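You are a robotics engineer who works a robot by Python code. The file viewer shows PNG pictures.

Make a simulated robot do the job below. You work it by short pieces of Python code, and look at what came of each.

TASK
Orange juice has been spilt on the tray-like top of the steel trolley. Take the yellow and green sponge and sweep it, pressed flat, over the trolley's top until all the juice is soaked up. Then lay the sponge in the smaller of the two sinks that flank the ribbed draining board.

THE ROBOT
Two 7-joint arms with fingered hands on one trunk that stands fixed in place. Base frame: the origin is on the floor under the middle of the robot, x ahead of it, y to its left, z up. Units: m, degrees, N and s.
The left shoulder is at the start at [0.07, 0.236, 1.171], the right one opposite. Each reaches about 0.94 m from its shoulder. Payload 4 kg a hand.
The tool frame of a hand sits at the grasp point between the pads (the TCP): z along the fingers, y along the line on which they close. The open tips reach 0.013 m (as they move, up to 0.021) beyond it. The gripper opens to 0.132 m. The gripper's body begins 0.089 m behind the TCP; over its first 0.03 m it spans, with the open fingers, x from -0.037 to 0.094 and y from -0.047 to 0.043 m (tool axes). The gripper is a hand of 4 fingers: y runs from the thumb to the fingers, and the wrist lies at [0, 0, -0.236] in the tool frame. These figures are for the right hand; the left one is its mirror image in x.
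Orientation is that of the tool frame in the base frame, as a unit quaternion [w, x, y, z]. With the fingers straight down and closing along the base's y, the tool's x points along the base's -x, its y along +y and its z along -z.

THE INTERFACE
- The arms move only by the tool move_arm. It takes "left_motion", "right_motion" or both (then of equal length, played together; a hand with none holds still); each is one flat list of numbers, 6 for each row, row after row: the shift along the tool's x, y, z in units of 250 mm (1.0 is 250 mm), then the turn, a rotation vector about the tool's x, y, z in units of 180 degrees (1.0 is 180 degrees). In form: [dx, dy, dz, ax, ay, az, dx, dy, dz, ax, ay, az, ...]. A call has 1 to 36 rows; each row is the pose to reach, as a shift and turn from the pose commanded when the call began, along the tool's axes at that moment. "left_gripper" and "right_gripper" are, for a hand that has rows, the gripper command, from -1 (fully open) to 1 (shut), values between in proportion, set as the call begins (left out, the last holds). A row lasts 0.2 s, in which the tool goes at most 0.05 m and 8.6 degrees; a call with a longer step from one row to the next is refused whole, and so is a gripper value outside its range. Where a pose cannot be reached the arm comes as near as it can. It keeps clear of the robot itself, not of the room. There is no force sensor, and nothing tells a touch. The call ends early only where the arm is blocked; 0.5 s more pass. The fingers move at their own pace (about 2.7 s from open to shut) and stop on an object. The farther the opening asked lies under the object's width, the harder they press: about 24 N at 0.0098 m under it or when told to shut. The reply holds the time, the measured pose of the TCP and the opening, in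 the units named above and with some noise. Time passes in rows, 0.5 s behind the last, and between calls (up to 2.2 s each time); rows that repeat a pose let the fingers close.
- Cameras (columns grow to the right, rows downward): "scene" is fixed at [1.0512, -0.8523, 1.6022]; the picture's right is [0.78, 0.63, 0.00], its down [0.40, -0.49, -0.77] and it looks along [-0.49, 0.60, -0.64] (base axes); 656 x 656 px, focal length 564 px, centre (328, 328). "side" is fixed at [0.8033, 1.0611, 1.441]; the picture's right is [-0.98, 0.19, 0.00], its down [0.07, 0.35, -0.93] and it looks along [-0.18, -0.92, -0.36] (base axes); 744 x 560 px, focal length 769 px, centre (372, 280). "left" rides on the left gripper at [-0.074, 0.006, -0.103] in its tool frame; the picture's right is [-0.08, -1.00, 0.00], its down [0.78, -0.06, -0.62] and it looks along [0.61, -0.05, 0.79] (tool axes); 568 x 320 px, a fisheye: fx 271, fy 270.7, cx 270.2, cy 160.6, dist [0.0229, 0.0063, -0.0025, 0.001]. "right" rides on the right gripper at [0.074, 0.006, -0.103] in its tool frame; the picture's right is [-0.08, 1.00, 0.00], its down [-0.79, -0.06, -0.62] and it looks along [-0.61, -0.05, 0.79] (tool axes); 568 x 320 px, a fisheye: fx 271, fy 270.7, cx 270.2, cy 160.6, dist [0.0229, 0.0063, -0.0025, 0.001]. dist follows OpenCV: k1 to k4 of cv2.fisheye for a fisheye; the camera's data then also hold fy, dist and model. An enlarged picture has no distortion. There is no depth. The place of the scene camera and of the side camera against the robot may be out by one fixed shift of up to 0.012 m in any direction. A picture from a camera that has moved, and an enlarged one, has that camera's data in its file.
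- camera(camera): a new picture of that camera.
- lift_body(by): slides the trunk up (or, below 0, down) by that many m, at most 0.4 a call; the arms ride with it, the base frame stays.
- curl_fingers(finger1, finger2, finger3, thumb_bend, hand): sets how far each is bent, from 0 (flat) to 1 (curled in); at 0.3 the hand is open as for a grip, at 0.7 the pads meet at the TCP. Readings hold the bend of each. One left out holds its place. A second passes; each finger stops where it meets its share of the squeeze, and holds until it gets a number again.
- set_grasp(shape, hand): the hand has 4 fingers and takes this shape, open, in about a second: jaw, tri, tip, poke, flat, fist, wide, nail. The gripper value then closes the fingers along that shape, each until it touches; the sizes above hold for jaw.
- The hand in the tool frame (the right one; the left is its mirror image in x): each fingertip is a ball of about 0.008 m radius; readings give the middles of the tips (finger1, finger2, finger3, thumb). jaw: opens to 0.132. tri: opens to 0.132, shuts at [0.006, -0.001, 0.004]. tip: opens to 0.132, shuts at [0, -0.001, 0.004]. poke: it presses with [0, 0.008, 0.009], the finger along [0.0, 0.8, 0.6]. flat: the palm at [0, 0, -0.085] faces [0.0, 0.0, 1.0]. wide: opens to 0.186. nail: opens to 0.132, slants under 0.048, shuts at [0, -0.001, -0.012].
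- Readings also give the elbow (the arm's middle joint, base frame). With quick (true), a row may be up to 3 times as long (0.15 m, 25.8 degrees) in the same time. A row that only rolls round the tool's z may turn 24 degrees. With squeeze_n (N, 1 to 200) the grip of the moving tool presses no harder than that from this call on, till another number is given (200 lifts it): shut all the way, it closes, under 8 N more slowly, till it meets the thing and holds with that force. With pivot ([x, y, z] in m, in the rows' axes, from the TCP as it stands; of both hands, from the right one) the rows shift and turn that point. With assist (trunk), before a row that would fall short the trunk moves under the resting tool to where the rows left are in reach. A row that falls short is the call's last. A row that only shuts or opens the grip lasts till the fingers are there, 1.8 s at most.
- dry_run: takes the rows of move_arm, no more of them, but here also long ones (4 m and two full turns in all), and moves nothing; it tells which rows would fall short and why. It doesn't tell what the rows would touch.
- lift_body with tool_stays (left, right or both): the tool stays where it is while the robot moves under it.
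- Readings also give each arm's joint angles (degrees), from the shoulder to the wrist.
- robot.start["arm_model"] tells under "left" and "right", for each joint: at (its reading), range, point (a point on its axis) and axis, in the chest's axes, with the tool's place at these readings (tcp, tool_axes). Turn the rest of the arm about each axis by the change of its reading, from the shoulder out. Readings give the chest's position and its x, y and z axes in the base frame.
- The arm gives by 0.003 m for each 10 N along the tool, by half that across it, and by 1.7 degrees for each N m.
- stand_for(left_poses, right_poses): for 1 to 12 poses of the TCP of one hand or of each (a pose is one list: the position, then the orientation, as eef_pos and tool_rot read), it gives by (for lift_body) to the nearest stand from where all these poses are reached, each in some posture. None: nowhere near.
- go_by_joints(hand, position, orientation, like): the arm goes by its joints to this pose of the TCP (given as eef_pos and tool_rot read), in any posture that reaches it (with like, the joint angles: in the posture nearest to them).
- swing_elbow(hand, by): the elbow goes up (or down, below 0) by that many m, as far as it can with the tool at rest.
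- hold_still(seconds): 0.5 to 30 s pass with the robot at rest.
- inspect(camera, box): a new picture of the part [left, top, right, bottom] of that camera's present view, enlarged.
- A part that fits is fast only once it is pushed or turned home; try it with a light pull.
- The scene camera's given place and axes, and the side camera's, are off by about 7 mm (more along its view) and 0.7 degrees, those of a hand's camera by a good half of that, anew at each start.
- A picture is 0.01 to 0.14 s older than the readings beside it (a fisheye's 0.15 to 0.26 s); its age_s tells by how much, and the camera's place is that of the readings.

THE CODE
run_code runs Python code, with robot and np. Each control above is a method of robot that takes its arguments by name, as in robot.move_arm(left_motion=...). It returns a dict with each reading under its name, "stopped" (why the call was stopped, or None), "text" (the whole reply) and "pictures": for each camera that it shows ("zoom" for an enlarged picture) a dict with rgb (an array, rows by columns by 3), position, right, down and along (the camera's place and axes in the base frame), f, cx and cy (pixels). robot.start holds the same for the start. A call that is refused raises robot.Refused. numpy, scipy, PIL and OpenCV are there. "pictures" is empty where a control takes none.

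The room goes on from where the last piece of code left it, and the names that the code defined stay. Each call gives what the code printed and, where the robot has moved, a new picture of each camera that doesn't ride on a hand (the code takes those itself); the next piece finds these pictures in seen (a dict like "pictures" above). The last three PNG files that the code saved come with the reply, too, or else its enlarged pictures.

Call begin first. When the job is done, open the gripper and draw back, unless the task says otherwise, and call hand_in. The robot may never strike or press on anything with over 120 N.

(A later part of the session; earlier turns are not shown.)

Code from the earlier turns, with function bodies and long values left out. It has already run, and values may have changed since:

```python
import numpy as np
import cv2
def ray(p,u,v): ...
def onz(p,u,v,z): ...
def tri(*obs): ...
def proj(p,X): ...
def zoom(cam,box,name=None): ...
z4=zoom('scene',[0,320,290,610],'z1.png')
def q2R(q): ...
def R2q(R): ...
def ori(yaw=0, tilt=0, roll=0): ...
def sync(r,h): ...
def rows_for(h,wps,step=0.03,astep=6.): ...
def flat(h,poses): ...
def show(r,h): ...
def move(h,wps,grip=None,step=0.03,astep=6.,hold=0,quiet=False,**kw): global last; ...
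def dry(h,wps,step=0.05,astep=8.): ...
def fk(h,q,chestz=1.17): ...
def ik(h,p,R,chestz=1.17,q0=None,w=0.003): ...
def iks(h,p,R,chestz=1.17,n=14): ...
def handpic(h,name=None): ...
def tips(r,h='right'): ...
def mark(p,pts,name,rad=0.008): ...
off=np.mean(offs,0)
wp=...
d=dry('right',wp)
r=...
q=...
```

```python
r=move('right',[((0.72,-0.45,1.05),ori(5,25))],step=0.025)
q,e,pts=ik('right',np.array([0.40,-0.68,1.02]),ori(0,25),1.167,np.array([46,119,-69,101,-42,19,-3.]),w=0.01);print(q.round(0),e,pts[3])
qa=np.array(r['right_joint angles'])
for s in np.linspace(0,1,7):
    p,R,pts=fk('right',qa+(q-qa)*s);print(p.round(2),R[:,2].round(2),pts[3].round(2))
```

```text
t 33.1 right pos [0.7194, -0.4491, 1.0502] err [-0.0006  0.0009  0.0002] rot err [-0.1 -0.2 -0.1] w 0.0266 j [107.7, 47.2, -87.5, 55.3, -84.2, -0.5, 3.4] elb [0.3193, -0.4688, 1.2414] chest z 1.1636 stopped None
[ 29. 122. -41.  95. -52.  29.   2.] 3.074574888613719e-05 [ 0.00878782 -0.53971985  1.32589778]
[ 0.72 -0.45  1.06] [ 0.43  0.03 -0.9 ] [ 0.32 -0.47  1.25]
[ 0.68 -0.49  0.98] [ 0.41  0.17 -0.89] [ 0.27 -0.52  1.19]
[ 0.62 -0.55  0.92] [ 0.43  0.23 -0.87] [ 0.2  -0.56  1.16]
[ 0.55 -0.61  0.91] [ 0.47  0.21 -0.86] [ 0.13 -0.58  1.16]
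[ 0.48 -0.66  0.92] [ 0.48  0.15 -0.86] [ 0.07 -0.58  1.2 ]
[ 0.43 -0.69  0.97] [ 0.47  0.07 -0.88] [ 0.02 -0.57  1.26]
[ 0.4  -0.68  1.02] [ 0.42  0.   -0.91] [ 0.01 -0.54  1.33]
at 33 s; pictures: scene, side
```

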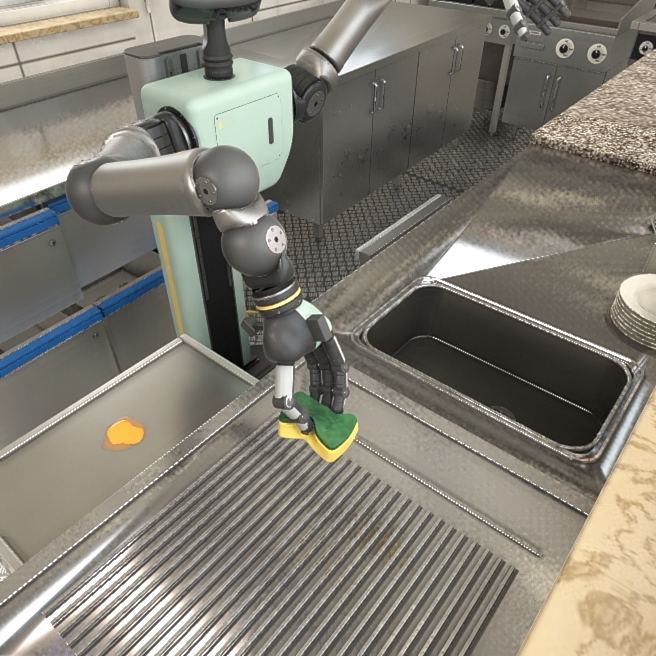

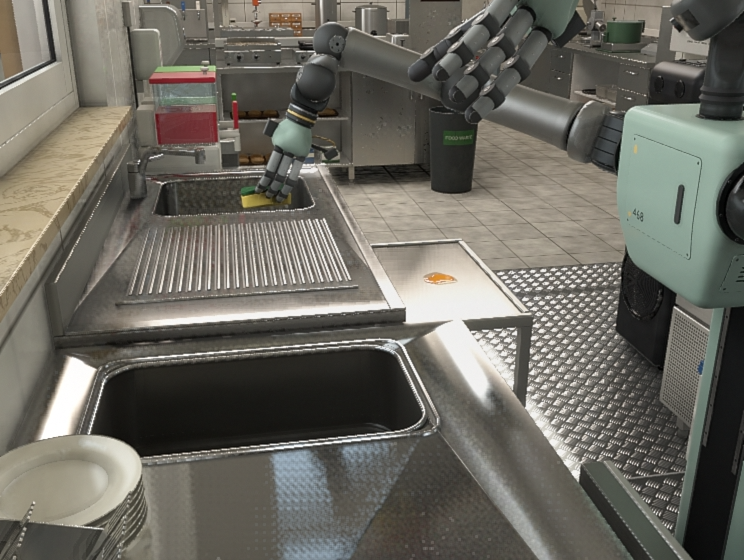

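```python
for cz in (1.32,1.40):
    q=np.array([70,45,-60,57,-56,-20,-10.]);print(cz)
    for p,R in [((0.72,-0.45,1.05),ori(5,25)),((0.6,-0.55,1.03),ori(0,25)),((0.50,-0.62,1.0),ori(0,25)),((0.36,-0.685,0.98),ori(0,25)),((0.35,-0.685,0.90),ori(0,25)),((0.35,-0.685,0.825),ori(0,25)),((0.35,-0.70,0.82),ori(0,0)),((0.335,-0.47,0.82),ori(0,0))]:
        q,e,pts=ik('right',np.array(p),R,cz,q,w=0.01);print(p,q.round(0),round(e,4),pts[3].round(2))
```

```text
1.32
(0.72, -0.45, 1.05) [  97.   52. -101.   65.  -62.    3.   10.] 0.0001 [ 0.31 -0.49  1.35]
(0.6, -0.55, 1.03) [ 90.  76. -92.  84. -64.  -3.   8.] 0.0001 [ 0.19 -0.56  1.32]
(0.5, -0.62, 1.0) [ -4. 102. -18.  93. -43.   8.   8.] 0.0 [ 0.1  -0.58  1.38]
(0.36, -0.685, 0.98) [ 37. 113. -73.  98. -29.  16.  -1.] 0.0 [ 0.01 -0.57  1.41]
(0.35, -0.685, 0.9) [ 14. 108. -70.  94.  -9.  14.   4.] 0.0 [ 0.06 -0.57  1.4 ]
(0.35, -0.685, 0.825) [  5.  98. -66.  86.  -4.  12.   2.] 0.0 [ 0.08 -0.58  1.34]
(0.35, -0.7, 0.82) [ 49.  81. -81.  64. -59.   8. -16.] 0.0001 [ 0.14 -0.57  1.27]
(0.335, -0.47, 0.82) [ 39.  84. -73. 110. -59. -15.  20.] 0.0001 [ 0.12 -0.58  1.28]
1.4
(0.72, -0.45, 1.05) [ 83.  51. -92.  62. -57.  -3.   5.] 0.0 [ 0.31 -0.49  1.37]
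(0.6, -0.55, 1.03) [ 71.  74. -81.  81. -55.  -6.   4.] 0.0 [ 0.19 -0.56  1.36]
(0.5, -0.62, 1.0) [ 29.  88. -49.  87. -45.   0.  -2.] 0.0 [ 0.1  -0.58  1.38]
(0.36, -0.685, 0.98) [ 14. 107. -68.  93. -11.  13.   4.] 0.0 [ 0.06 -0.58  1.47]
(0.35, -0.685, 0.9) [  5.  97. -65.  85.  -4.  12.   2.] 0.0 [ 0.08 -0.58  1.42]
(0.35, -0.685, 0.825) [  3.  85. -62.  73.  -5.  12.  -4.] 0.0 [ 0.09 -0.58  1.34]
(0.35, -0.7, 0.82) [ 41.  71. -81.  50. -52.  11. -19.] 0.0 [ 0.17 -0.55  1.3 ]
(0.335, -0.47, 0.82) [ 30.  76. -72.  98. -51. -17.  14.] 0.0 [ 0.13 -0.57  1.31]
at 33 s; pictures: none, as the robot has not moved
```

```python
r=robot.lift_body(by=0.22,tool_stays='both');show(r,'right');show(r,'left')
wp=[((0.6,-0.55,1.03),ori(0,25)),((0.48,-0.63,1.0),ori(0,25)),((0.37,-0.685,0.98),ori(0,25)),((0.35,-0.685,0.90),ori(0,25))]
d=dry('right',wp+[((0.35,-0.685,0.82),ori(0,25)),((0.35,-0.70,0.82),ori(0,0)),((0.335,-0.47,0.82),ori(0,0))])
```

```text
t 36.7 right pos [0.7191, -0.4488, 1.0497] err [-0.0009  0.0012 -0.0003] rot err [-0.  -0.1 -0.1] w 0.0266 j [85.4, 52.8, -91.4, 64.9, -59.3, -3.5, 6.3] elb [0.3058, -0.4922, 1.3666] chest z 1.3842 stopped None
t 36.7 left pos [0.5971, 0.3641, 1.3616] err [-0.0029  0.0041  0.0016] rot err [ 0.  -0.2  0. ] w 0.1318 j [156.2, 68.8, -130.8, 121.2, -64.7, -8.1, -131.5] elb [0.1489, 0.5503, 1.5108] chest z 1.3842 stopped None
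23 every row is in reach
right fingertips at the last pose, as now bent (base frame): [[0.312, -0.468, 0.814], [0.335, -0.468, 0.815], [0.358, -0.471, 0.816], [0.335, -0.513, 0.816]]
at 37 s; pictures: scene, side
```

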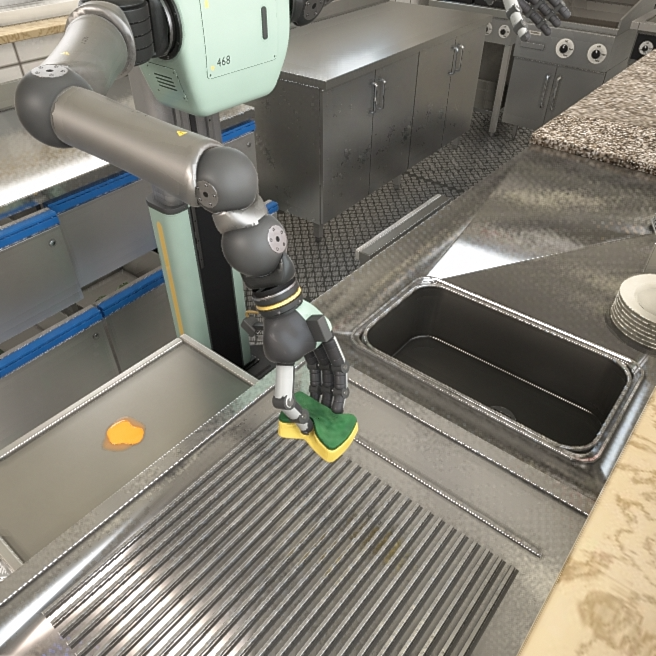

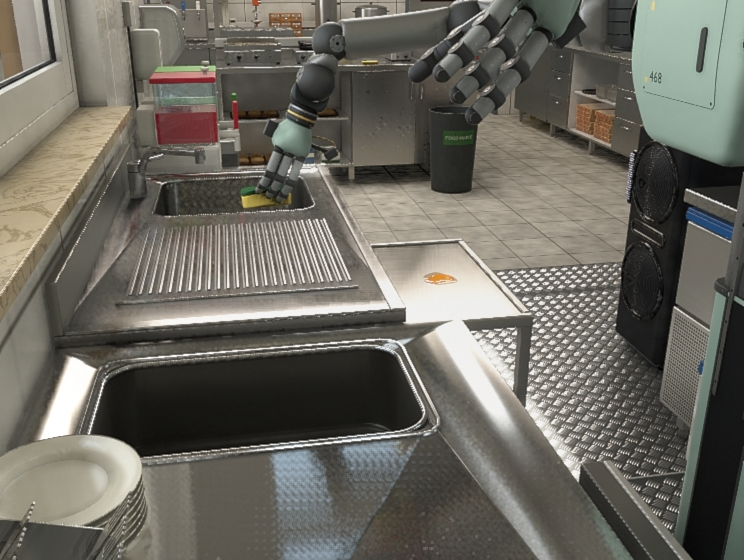

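```python
wp=[((0.6,-0.55,1.03),ori(0,25)),((0.48,-0.63,1.0),ori(0,25)),((0.36,-0.67,0.98),ori(0,25))]
r=move('right',wp,step=0.025)
r=move('right',[((0.335,-0.67,0.86),ori(0,25))],step=0.02)
T=tips(r);print(T.round(4))
za=zoom('scene',[0,380,170,550]);mark(za,T-off,'z1.png')
zb=zoom('side',[370,190,510,295]);mark(zb,T-off,'z2.png')
H3=handpic('right')
```

```text
t 41.1 right pos [0.359, -0.6695, 0.9809] err [-0.001   0.0005  0.0009] rot err [0.1 0.2 0. ] w 0.0266 j [68.2, 108.1, -98.9, 97.0, -35.0, 7.5, -8.6] elb [-0.0051, -0.5763, 1.4085] chest z 1.3824 stopped None
t 43.5 right pos [0.3346, -0.6688, 0.8597] err [-0.0004  0.0012 -0.0003] rot err [0.1 0.2 0. ] w 0.0266 j [61.0, 96.2, -117.4, 86.6, -8.9, 8.5, -4.3] elb [0.0543, -0.5842, 1.377] chest z 1.3824 stopped None
[[ 0.3168 -0.6679  0.8445]
 [ 0.3374 -0.6681  0.8548]
 [ 0.3567 -0.6714  0.8663]
 [ 0.3363 -0.7133  0.8555]]
at 44 s; pictures: scene, side, z1.png, z2.png, right.png
```

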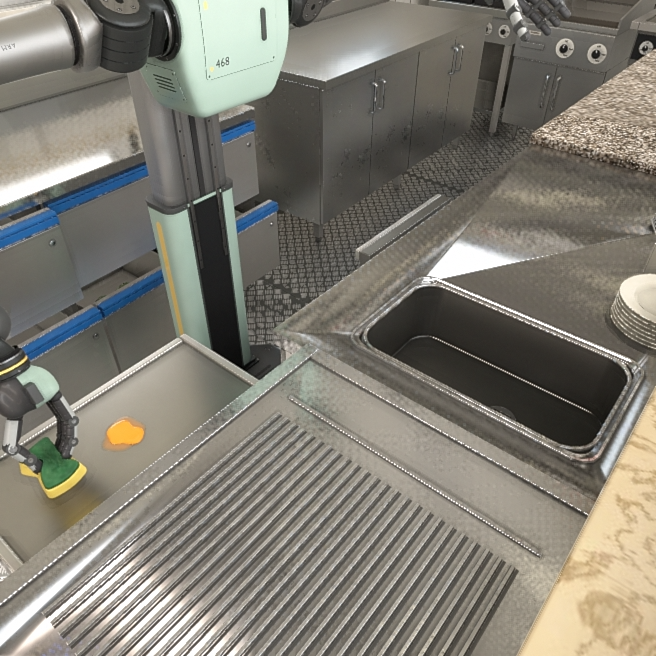

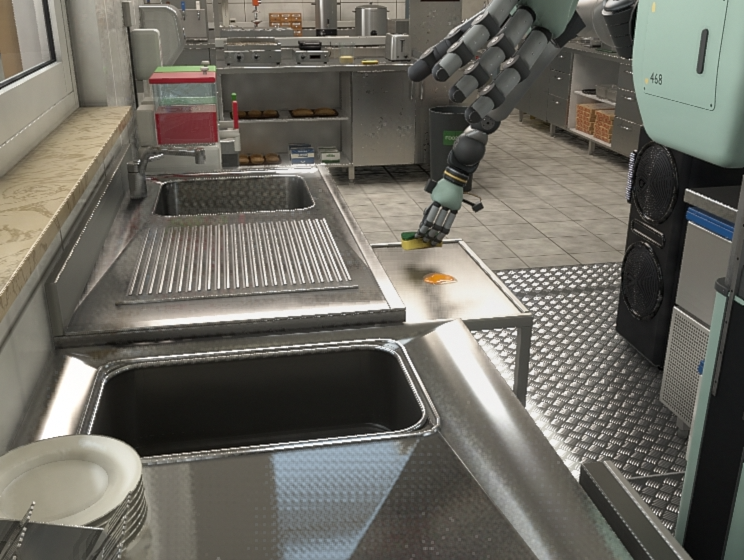

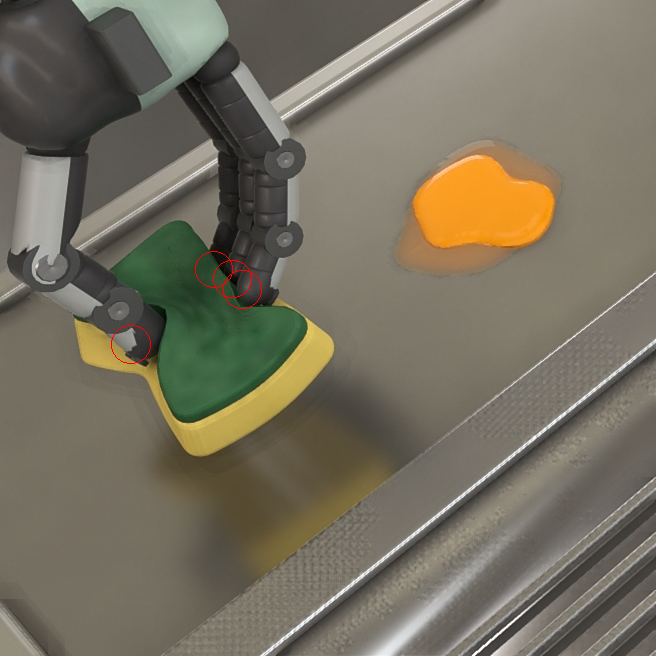

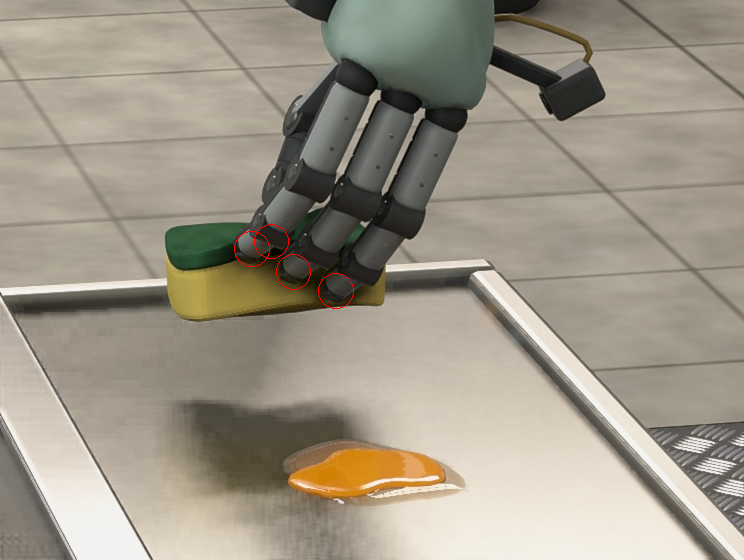

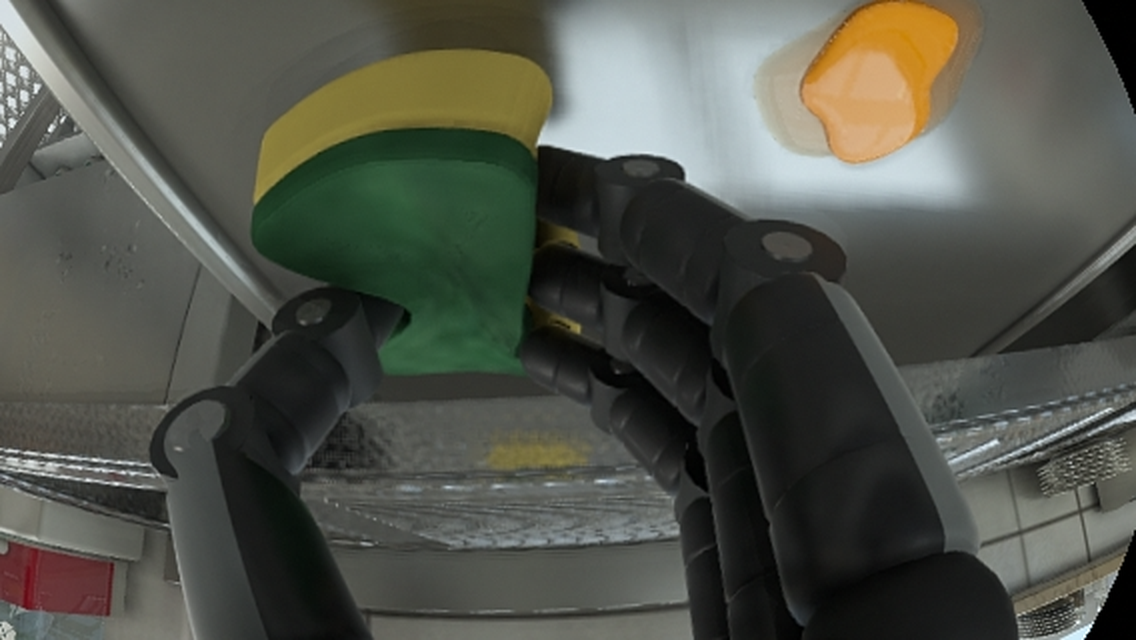

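```python
def outline(p,thr=60):
    a=p['rgb'].astype(int);m=((a[...,0]-a[...,2])>thr)&((a[...,0]-a[...,1])>35)
    m=cv2.morphologyEx(m.astype(np.uint8),cv2.MORPH_CLOSE,np.ones((9,9)))
    c=max(cv2.findContours(m,cv2.RETR_EXTERNAL,cv2.CHAIN_APPROX_NONE)[0],key=cv2.contourArea)[:,0,:]
    return c
ca,cb=outline(za,110),outline(zb,90)
for z in (0.792,0.795,0.798,0.801):
    A=np.array([onz(za,u,v,z) for u,v in ca[::3]]);B=np.array([onz(zb,u,v,z) for u,v in cb[::3]])
    print(z,A.min(0).round(3)[:2],A.max(0).round(3)[:2],'|',B.min(0).round(3)[:2],B.max(0).round(3)[:2])
r=move('right',[((0.335,-0.67,0.826),ori(0,25))],step=0.008)
T=tips(r);print(T.round(4))
za=zoom('scene',[0,420,130,550]);mark(za,T-off,'z1.png')
zb=zoom('side',[375,205,495,295],'z2.png')
H3=handpic('right')
```

```text
0.792 [ 0.298 -0.59 ] [ 0.369 -0.534] | [ 0.295 -0.607] [ 0.366 -0.547]
0.795 [ 0.301 -0.591] [ 0.372 -0.535] | [ 0.297 -0.599] [ 0.369 -0.539]
0.798 [ 0.304 -0.592] [ 0.374 -0.536] | [ 0.3   -0.591] [ 0.371 -0.532]
0.801 [ 0.307 -0.593] [ 0.377 -0.537] | [ 0.302 -0.583] [ 0.373 -0.524]
t 44.9 right pos [0.3351, -0.6694, 0.8262] err [0.0001 0.0006 0.0002] rot err [0.  0.2 0. ] w 0.0266 j [57.5, 90.6, -121.3, 81.7, -1.3, 8.9, -0.6] elb [0.079, -0.5827, 1.3568] chest z 1.3824 stopped None
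[[ 0.3173 -0.6685  0.811 ]
 [ 0.3379 -0.6687  0.8213]
 [ 0.3572 -0.672   0.8328]
 [ 0.3368 -0.7139  0.8221]]
at 45 s; pictures: scene, side, z1.png, z2.png, right.png
```

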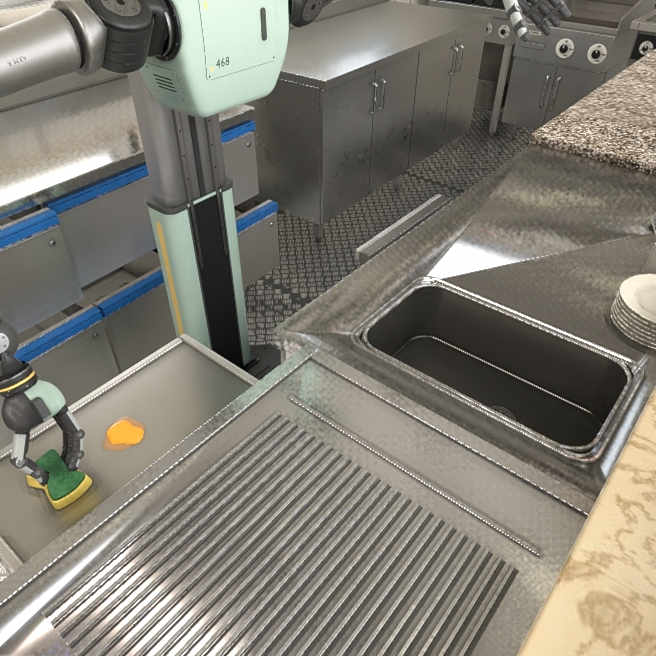

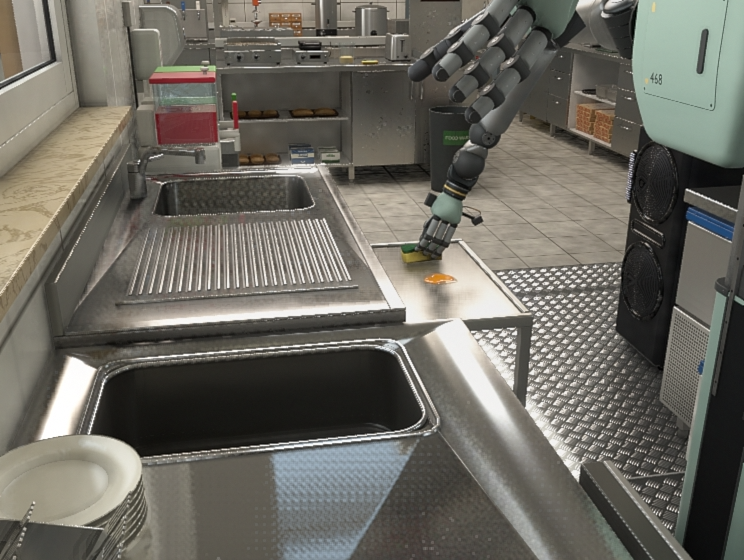

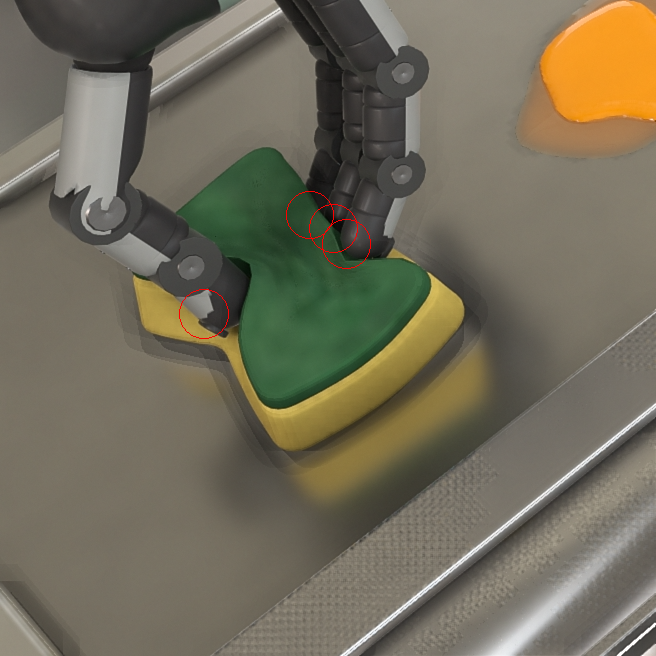

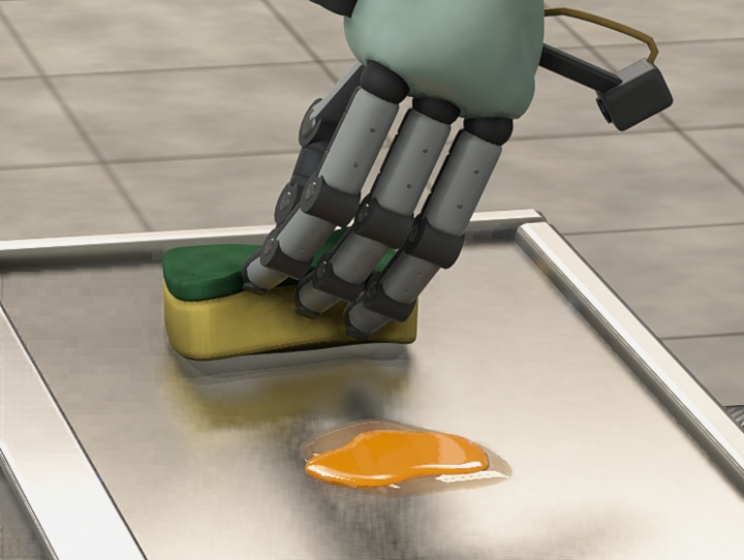

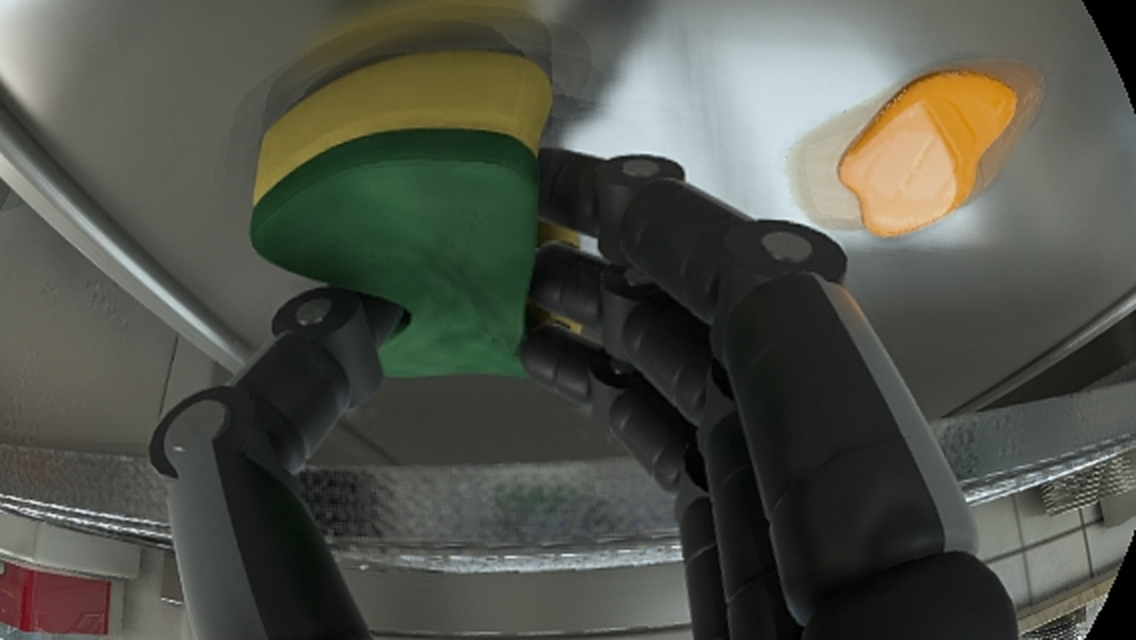

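```python
r=move('right',[((0.335,-0.67,0.824),None)])
r=move('right',[((0.335,-0.67,0.824),None)],grip=-0.65,hold=6)
r=move('right',[((0.335,-0.675,0.885),None)],step=0.012)
r=move('right',[((0.335,-0.68,0.89),ori(0,0))],astep=5)
T=tips(r);print(T.round(4))
za=zoom('scene',[0,420,130,550]);mark(za,T-off,'z1.png')
zb=zoom('side',[375,205,495,295]);mark(zb,T-off,'z2.png')
H3=handpic('right')
```

```text
t 45.4 right pos [0.3361, -0.6711, 0.8245] err [ 0.0011 -0.0011  0.0005] rot err [ 0.   0.2 -0.1] w 0.0266 j [57.3, 90.3, -121.4, 81.3, -1.1, 9.0, -0.3] elb [0.083, -0.5812, 1.3537] chest z 1.3824 stopped None
t 48.0 right pos [0.335, -0.6707, 0.8246] err [ 0.     -0.0007  0.0006] rot err [ 0.   0.2 -0.1] w 0.1094 j [57.3, 90.2, -121.4, 81.2, -1.0, 9.0, -0.3] elb [0.0805, -0.5827, 1.3526] chest z 1.3824 stopped None
t 49.7 right pos [0.3343, -0.6727, 0.8844] err [-0.0007  0.0023 -0.0006] rot err [0.  0.2 0. ] w 0.1094 j [60.5, 99.7, -112.3, 89.1, -13.7, 8.9, -6.0] elb [0.0371, -0.5861, 1.3861] chest z 1.3824 stopped None
t 51.3 right pos [0.3352, -0.6796, 0.8895] err [ 0.0002  0.0004 -0.0005] rot err [-0.   0.   0.1] w 0.1094 j [63.9, 86.2, -99.5, 74.4, -55.0, 7.4, -9.4] elb [0.1155, -0.582, 1.361] chest z 1.3876 stopped None
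[[ 0.3119 -0.616   0.8836]
 [ 0.3345 -0.6162  0.8857]
 [ 0.358  -0.6172  0.884 ]
 [ 0.3354 -0.7441  0.8862]]
at 51 s; pictures: scene, side, z1.png, z2.png, right.png
```

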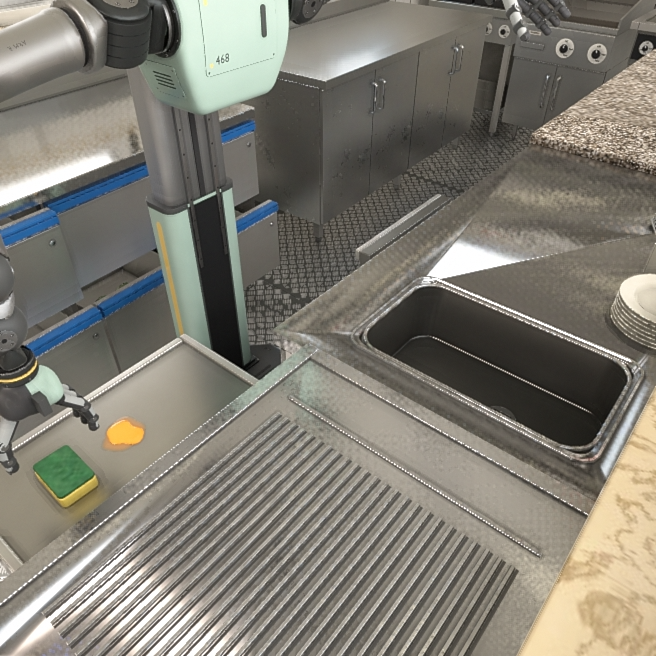

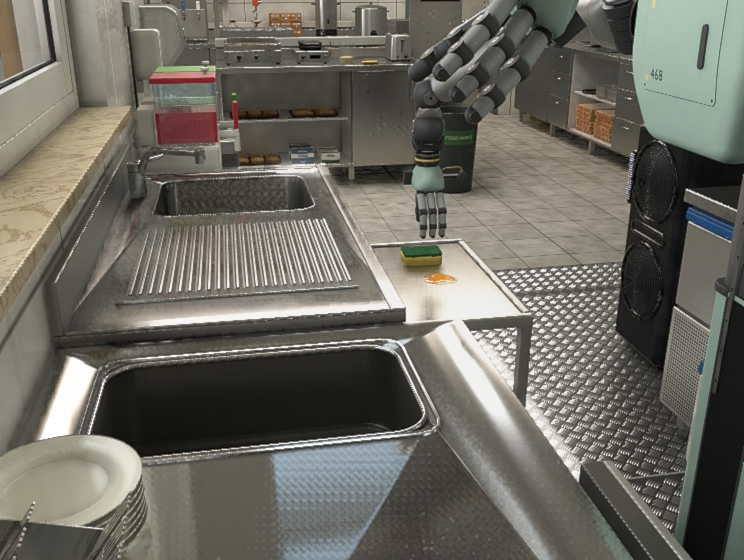

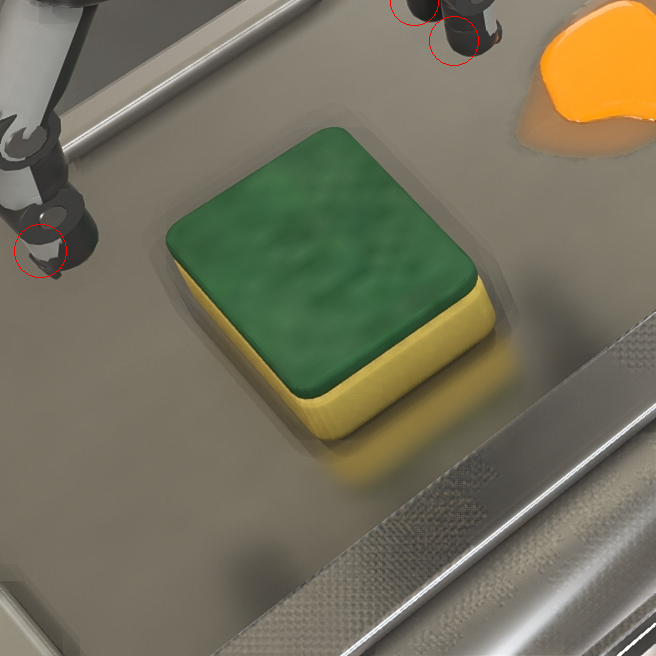

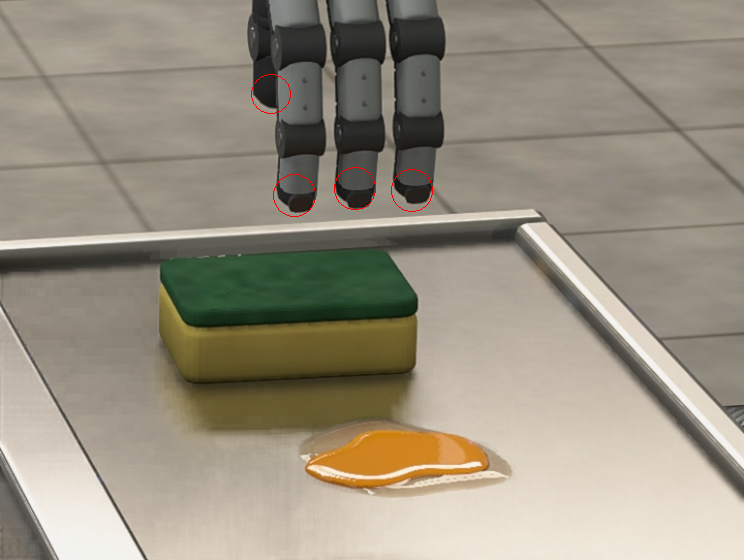

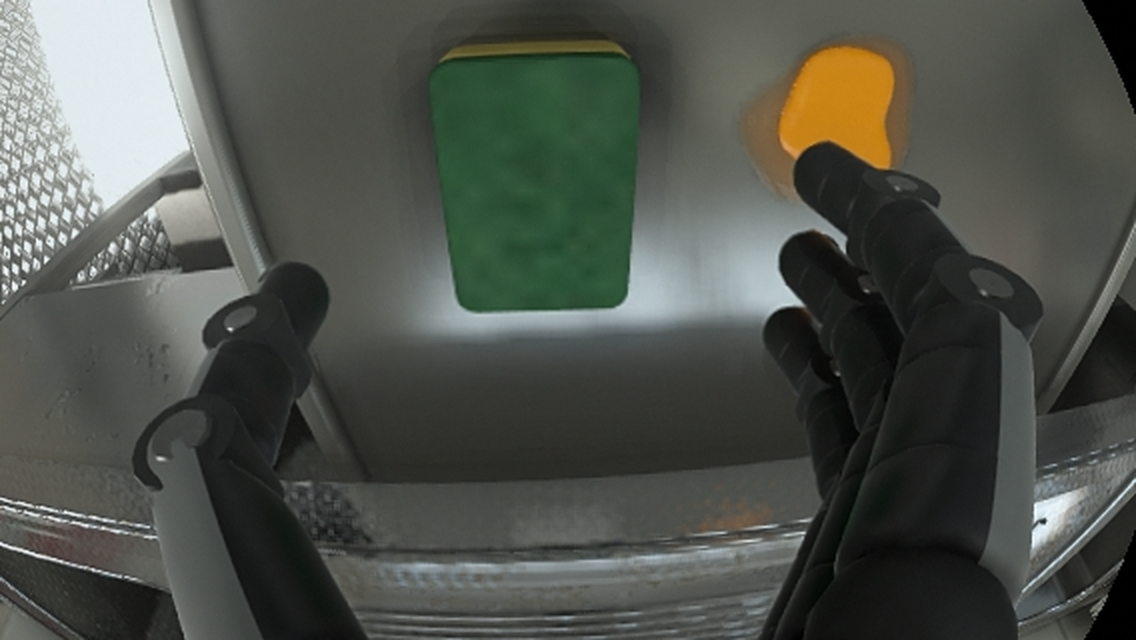

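```python
X,e=tri((za,468,34),(zb,295,195));off2=T[2]-X;print('off2',off2,e)
cs2={'A':((338,121),(420,301)),'B':((483,268),(186,312)),'C':((307,394),(158,258)),'D':((161,233),(388,247))}
C=[]
for k,(a,b) in cs2.items():
    X,e=tri((za,*a),(zb,*b));C.append(X+off2);print(k,(X+off2).round(4),e)
C=np.array(C);cen=C.mean(0);ax=(C[1]-C[0]+C[2]-C[3]);print(cen,np.degrees(np.arctan2(ax[1],ax[0])))
print('bottom B',tri((za,499,322),(zb,187,384))[0]+off2)
print('hand',[onz(H3,u/2,v/2,0.826).round(3) for u,v in [(428,60),(641,53),(628,307),(459,312)]])
```

```text
off2 [-0.00262485  0.00174568 -0.0007    ] [0.0006, 0.0006]
A [ 0.2991 -0.6484  0.8257] [0.0022, 0.0022]
B [ 0.3924 -0.6522  0.8264] [0.0016, 0.0016]
C [ 0.3903 -0.7145  0.8272] [0.0028, 0.0028]
D [ 0.2956 -0.7112  0.8266] [0.0031, 0.0031]
[ 0.34432515 -0.68152932  0.826475  ] -2.1628021169418443
bottom B [ 0.39077515 -0.65355432  0.7962    ]
hand [array([ 0.288, -0.709,  0.826]), array([ 0.29 , -0.646,  0.826]), array([ 0.385, -0.649,  0.826]), array([ 0.382, -0.714,  0.826])]
at 51 s; pictures: none, as the robot has not moved
```

```python
r=move('right',[((0.343,-0.6805,0.86),ori(-2,0))],grip=-0.3,step=0.012,hold=1)
r=move('right',[((0.343,-0.6805,0.8215),None)],step=0.008)
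r=move('right',[((0.343,-0.6805,0.8215),None)],grip=0.3,hold=6)
print(r['right_fingertips'],r['right_bend'])
r=robot.hold_still(seconds=1.0);show(r,'right');print(r['right_fingertips'],r['right_bend'])
T=tips(r);print(T.round(4))
za=zoom('scene',[0,420,130,550],'z1.png')
zb=zoom('side',[375,205,495,295],'z2.png')
H3=handpic('right')
```

```text
t 52.6 right pos [0.3441, -0.6781, 0.8604] err [0.0011 0.0024 0.0004] rot err [-0.1  0.  -0.3] w 0.0864 j [60.6, 82.0, -100.6, 69.8, -50.8, 8.9, -6.4] elb [0.1366, -0.576, 1.347] chest z 1.3876 stopped None
t 54.1 right pos [0.3439, -0.6795, 0.8216] err [0.0009 0.001  0.0001] rot err [-0.1  0.  -0.1] w 0.0851 j [55.7, 77.3, -101.8, 64.1, -45.1, 11.3, -5.5] elb [0.1552, -0.5685, 1.3218] chest z 1.3883 stopped None
t 56.6 right pos [0.3443, -0.6794, 0.8221] err [0.0013 0.0011 0.0006] rot err [-0.1  0.  -0.1] w 0.0439 j [55.7, 77.3, -101.8, 64.1, -45.2, 11.3, -5.5] elb [0.1552, -0.5685, 1.3218] chest z 1.3883 stopped None
[[0.0229, 0.0292, 0.0049], [0.0002, 0.0291, 0.005], [-0.0235, 0.0276, 0.0051], [0.0001, -0.0329, 0.0029]] [0.57, 0.58, 0.58, 0.56]
t 57.6 right pos [0.343, -0.6797, 0.8215] err [0.     0.0008 0.    ] rot err [-0.1  0.  -0.1] w 0.0463 j [55.8, 77.3, -101.8, 64.1, -45.2, 11.2, -5.5] elb [0.1552, -0.5685, 1.3218] chest z 1.3883 stopped None
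[[0.0235, 0.0303, 0.0051], [0.0004, 0.0301, 0.0061], [-0.0236, 0.0291, 0.0064], [0.0004, -0.0352, 0.0044]] [0.57, 0.57, 0.57, 0.55]
[[ 0.3206 -0.6486  0.8163]
 [ 0.3437 -0.6496  0.8153]
 [ 0.3676 -0.6515  0.815 ]
 [ 0.3413 -0.7149  0.8172]]
at 58 s; pictures: scene, side, z1.png, z2.png, right.png
```

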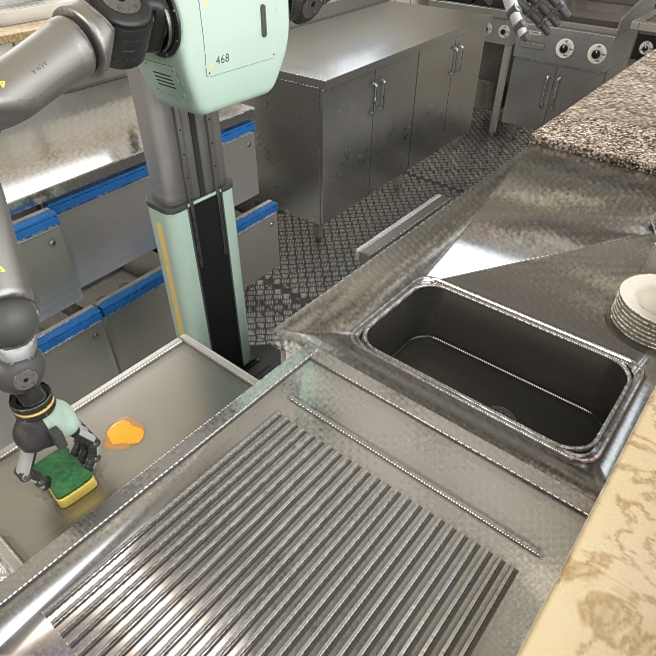

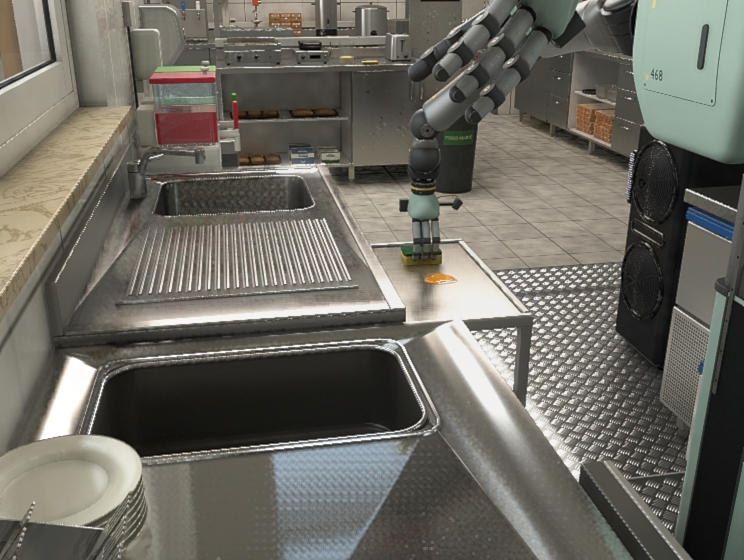

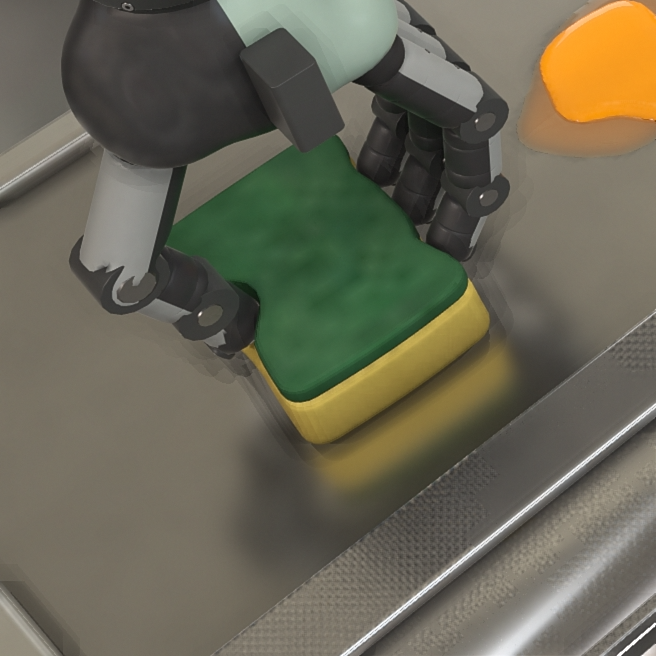

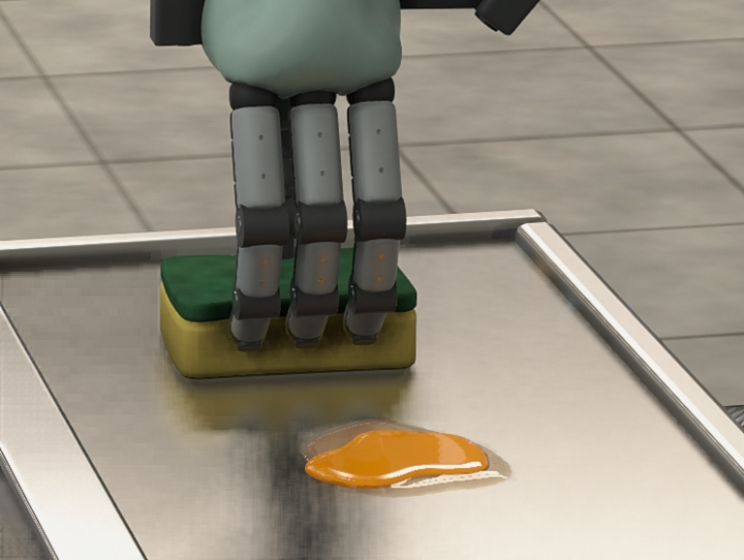

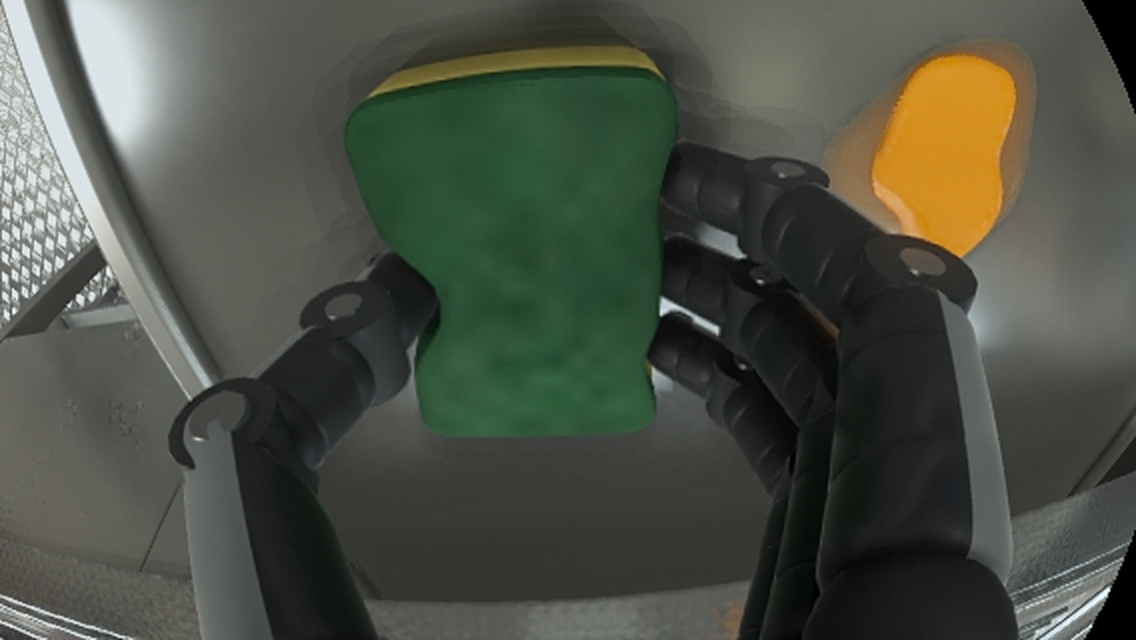

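```python
r=move('right',[((0.333,-0.675,0.8175),ori(-2,0))],step=0.004)
zb=zoom('side',[375,215,495,305],'z1.png')
r=move('right',[((0.333,-0.465,0.8175),None)],step=0.006)
print(r['right_fingertips'],r['right_bend'])
za=zoom('scene',[60,340,220,500],'z2.png')
H3=handpic('right')
```

```text
t 58.8 right pos [0.3352, -0.6753, 0.8178] err [ 0.0022 -0.0003  0.0003] rot err [-0.2 -0.1 -0.1] w 0.0464 j [54.6, 78.5, -101.7, 66.7, -43.6, 10.2, -4.5] elb [0.1461, -0.5712, 1.3286] chest z 1.3873 stopped None
t 66.1 right pos [0.3329, -0.4645, 0.8197] err [-0.0001  0.0005  0.0022] rot err [-0.2  0.  -0.1] w 0.0468 j [55.8, 78.0, -101.5, 102.4, -46.5, -15.7, 21.1] elb [0.1509, -0.569, 1.3259] chest z 1.3875 stopped None
[[0.023, 0.0289, 0.0054], [0.0002, 0.0291, 0.0052], [-0.0229, 0.0295, 0.0054], [0.0004, -0.0352, 0.0044]] [0.57, 0.57, 0.57, 0.54]
at 66 s; pictures: scene, side, z1.png, z2.png, right.png
```

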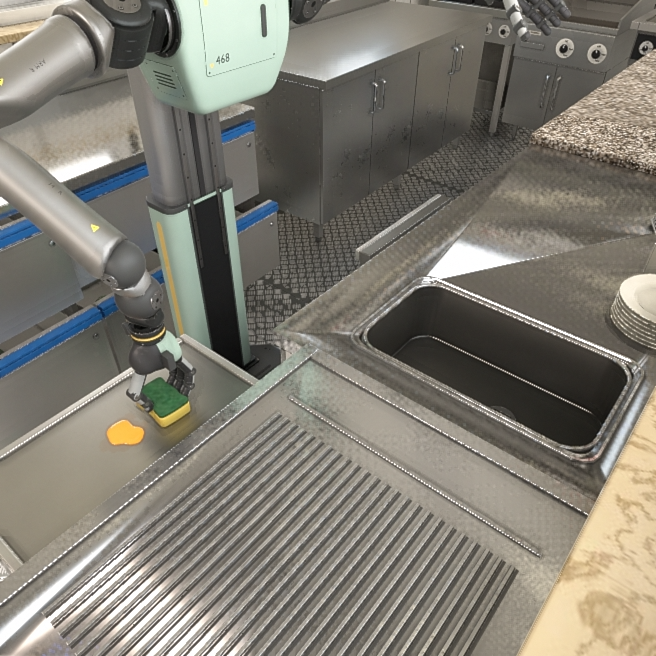

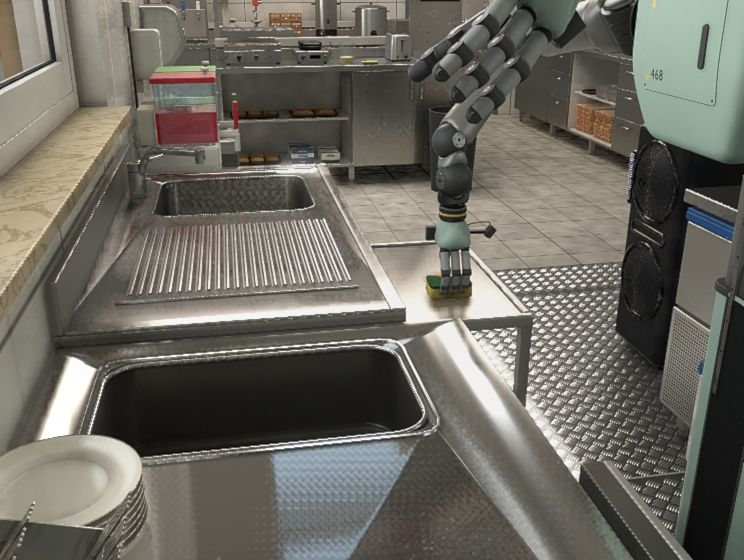

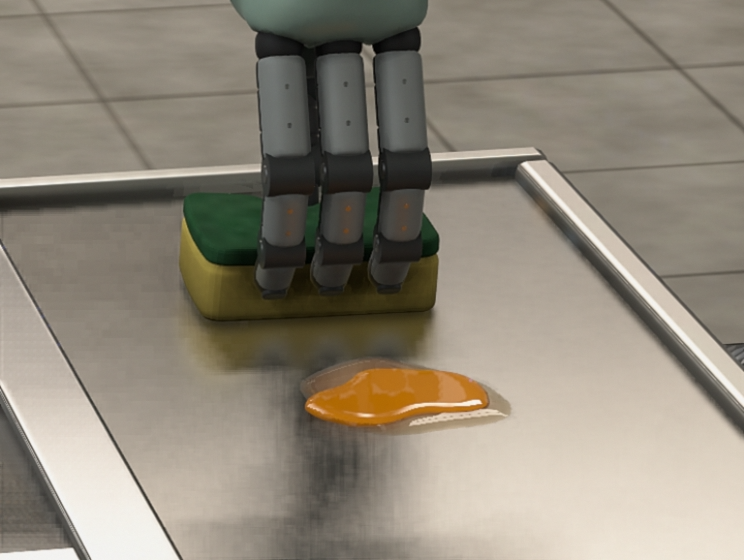

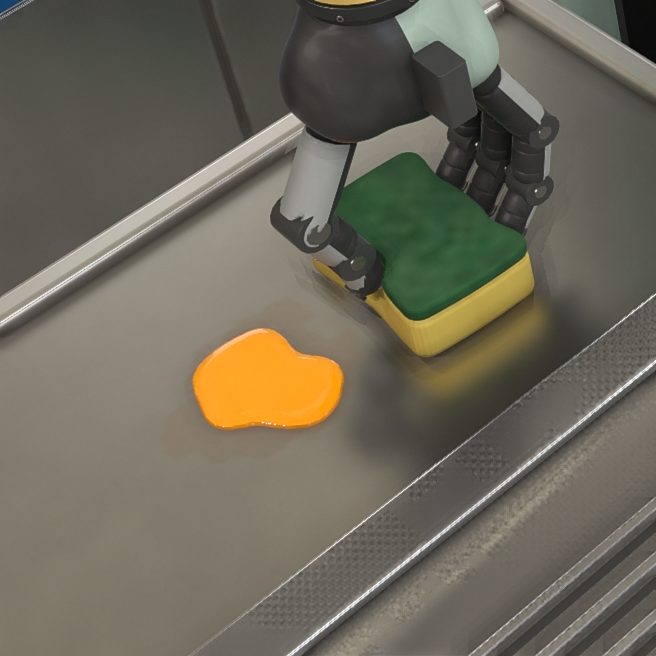

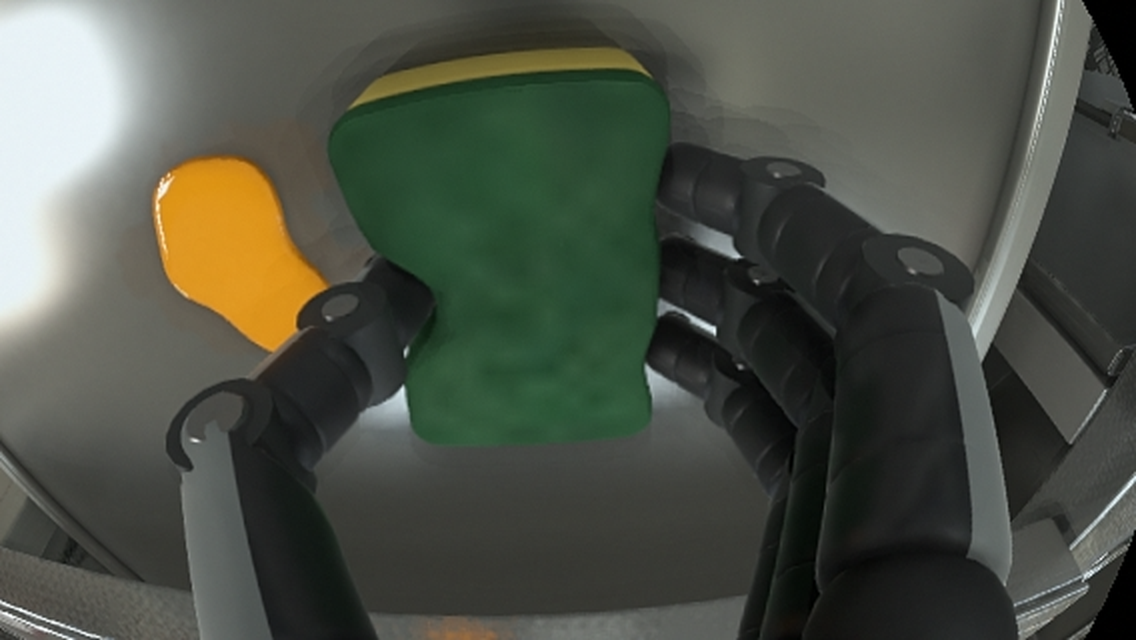

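```python
r=move('right',[((0.333,-0.47,0.816),None),((0.333,-0.655,0.816),None)],step=0.006)
za=zoom('scene',[50,370,190,510],'z1.png')
r=move('right',[((0.333,-0.46,0.816),None)],step=0.006)
print(r['right_fingertips'],r['right_bend'])
za=zoom('scene',[60,340,220,500],'z2.png')
H3=handpic('right')
```

```text
t 72.8 right pos [0.3336, -0.6525, 0.8184] err [0.0006 0.0025 0.0024] rot err [ 0.2 -0.  -0.1] w 0.0465 j [60.2, 79.7, -108.0, 72.2, -42.8, 8.2, -1.0] elb [0.144, -0.5723, 1.3329] chest z 1.3857 stopped None
t 79.9 right pos [0.3338, -0.4575, 0.8173] err [0.0008 0.0025 0.0013] rot err [-0.1  0.  -0.1] w 0.0465 j [60.4, 77.4, -106.8, 103.0, -45.8, -15.6, 22.5] elb [0.1593, -0.5665, 1.3281] chest z 1.3865 stopped None
[[0.0227, 0.0297, 0.005], [0.0, 0.0291, 0.0068], [-0.0232, 0.0296, 0.0059], [0.0004, -0.0352, 0.0044]] [0.57, 0.57, 0.57, 0.55]
at 80 s; pictures: scene, side, z1.png, z2.png, right.png
```

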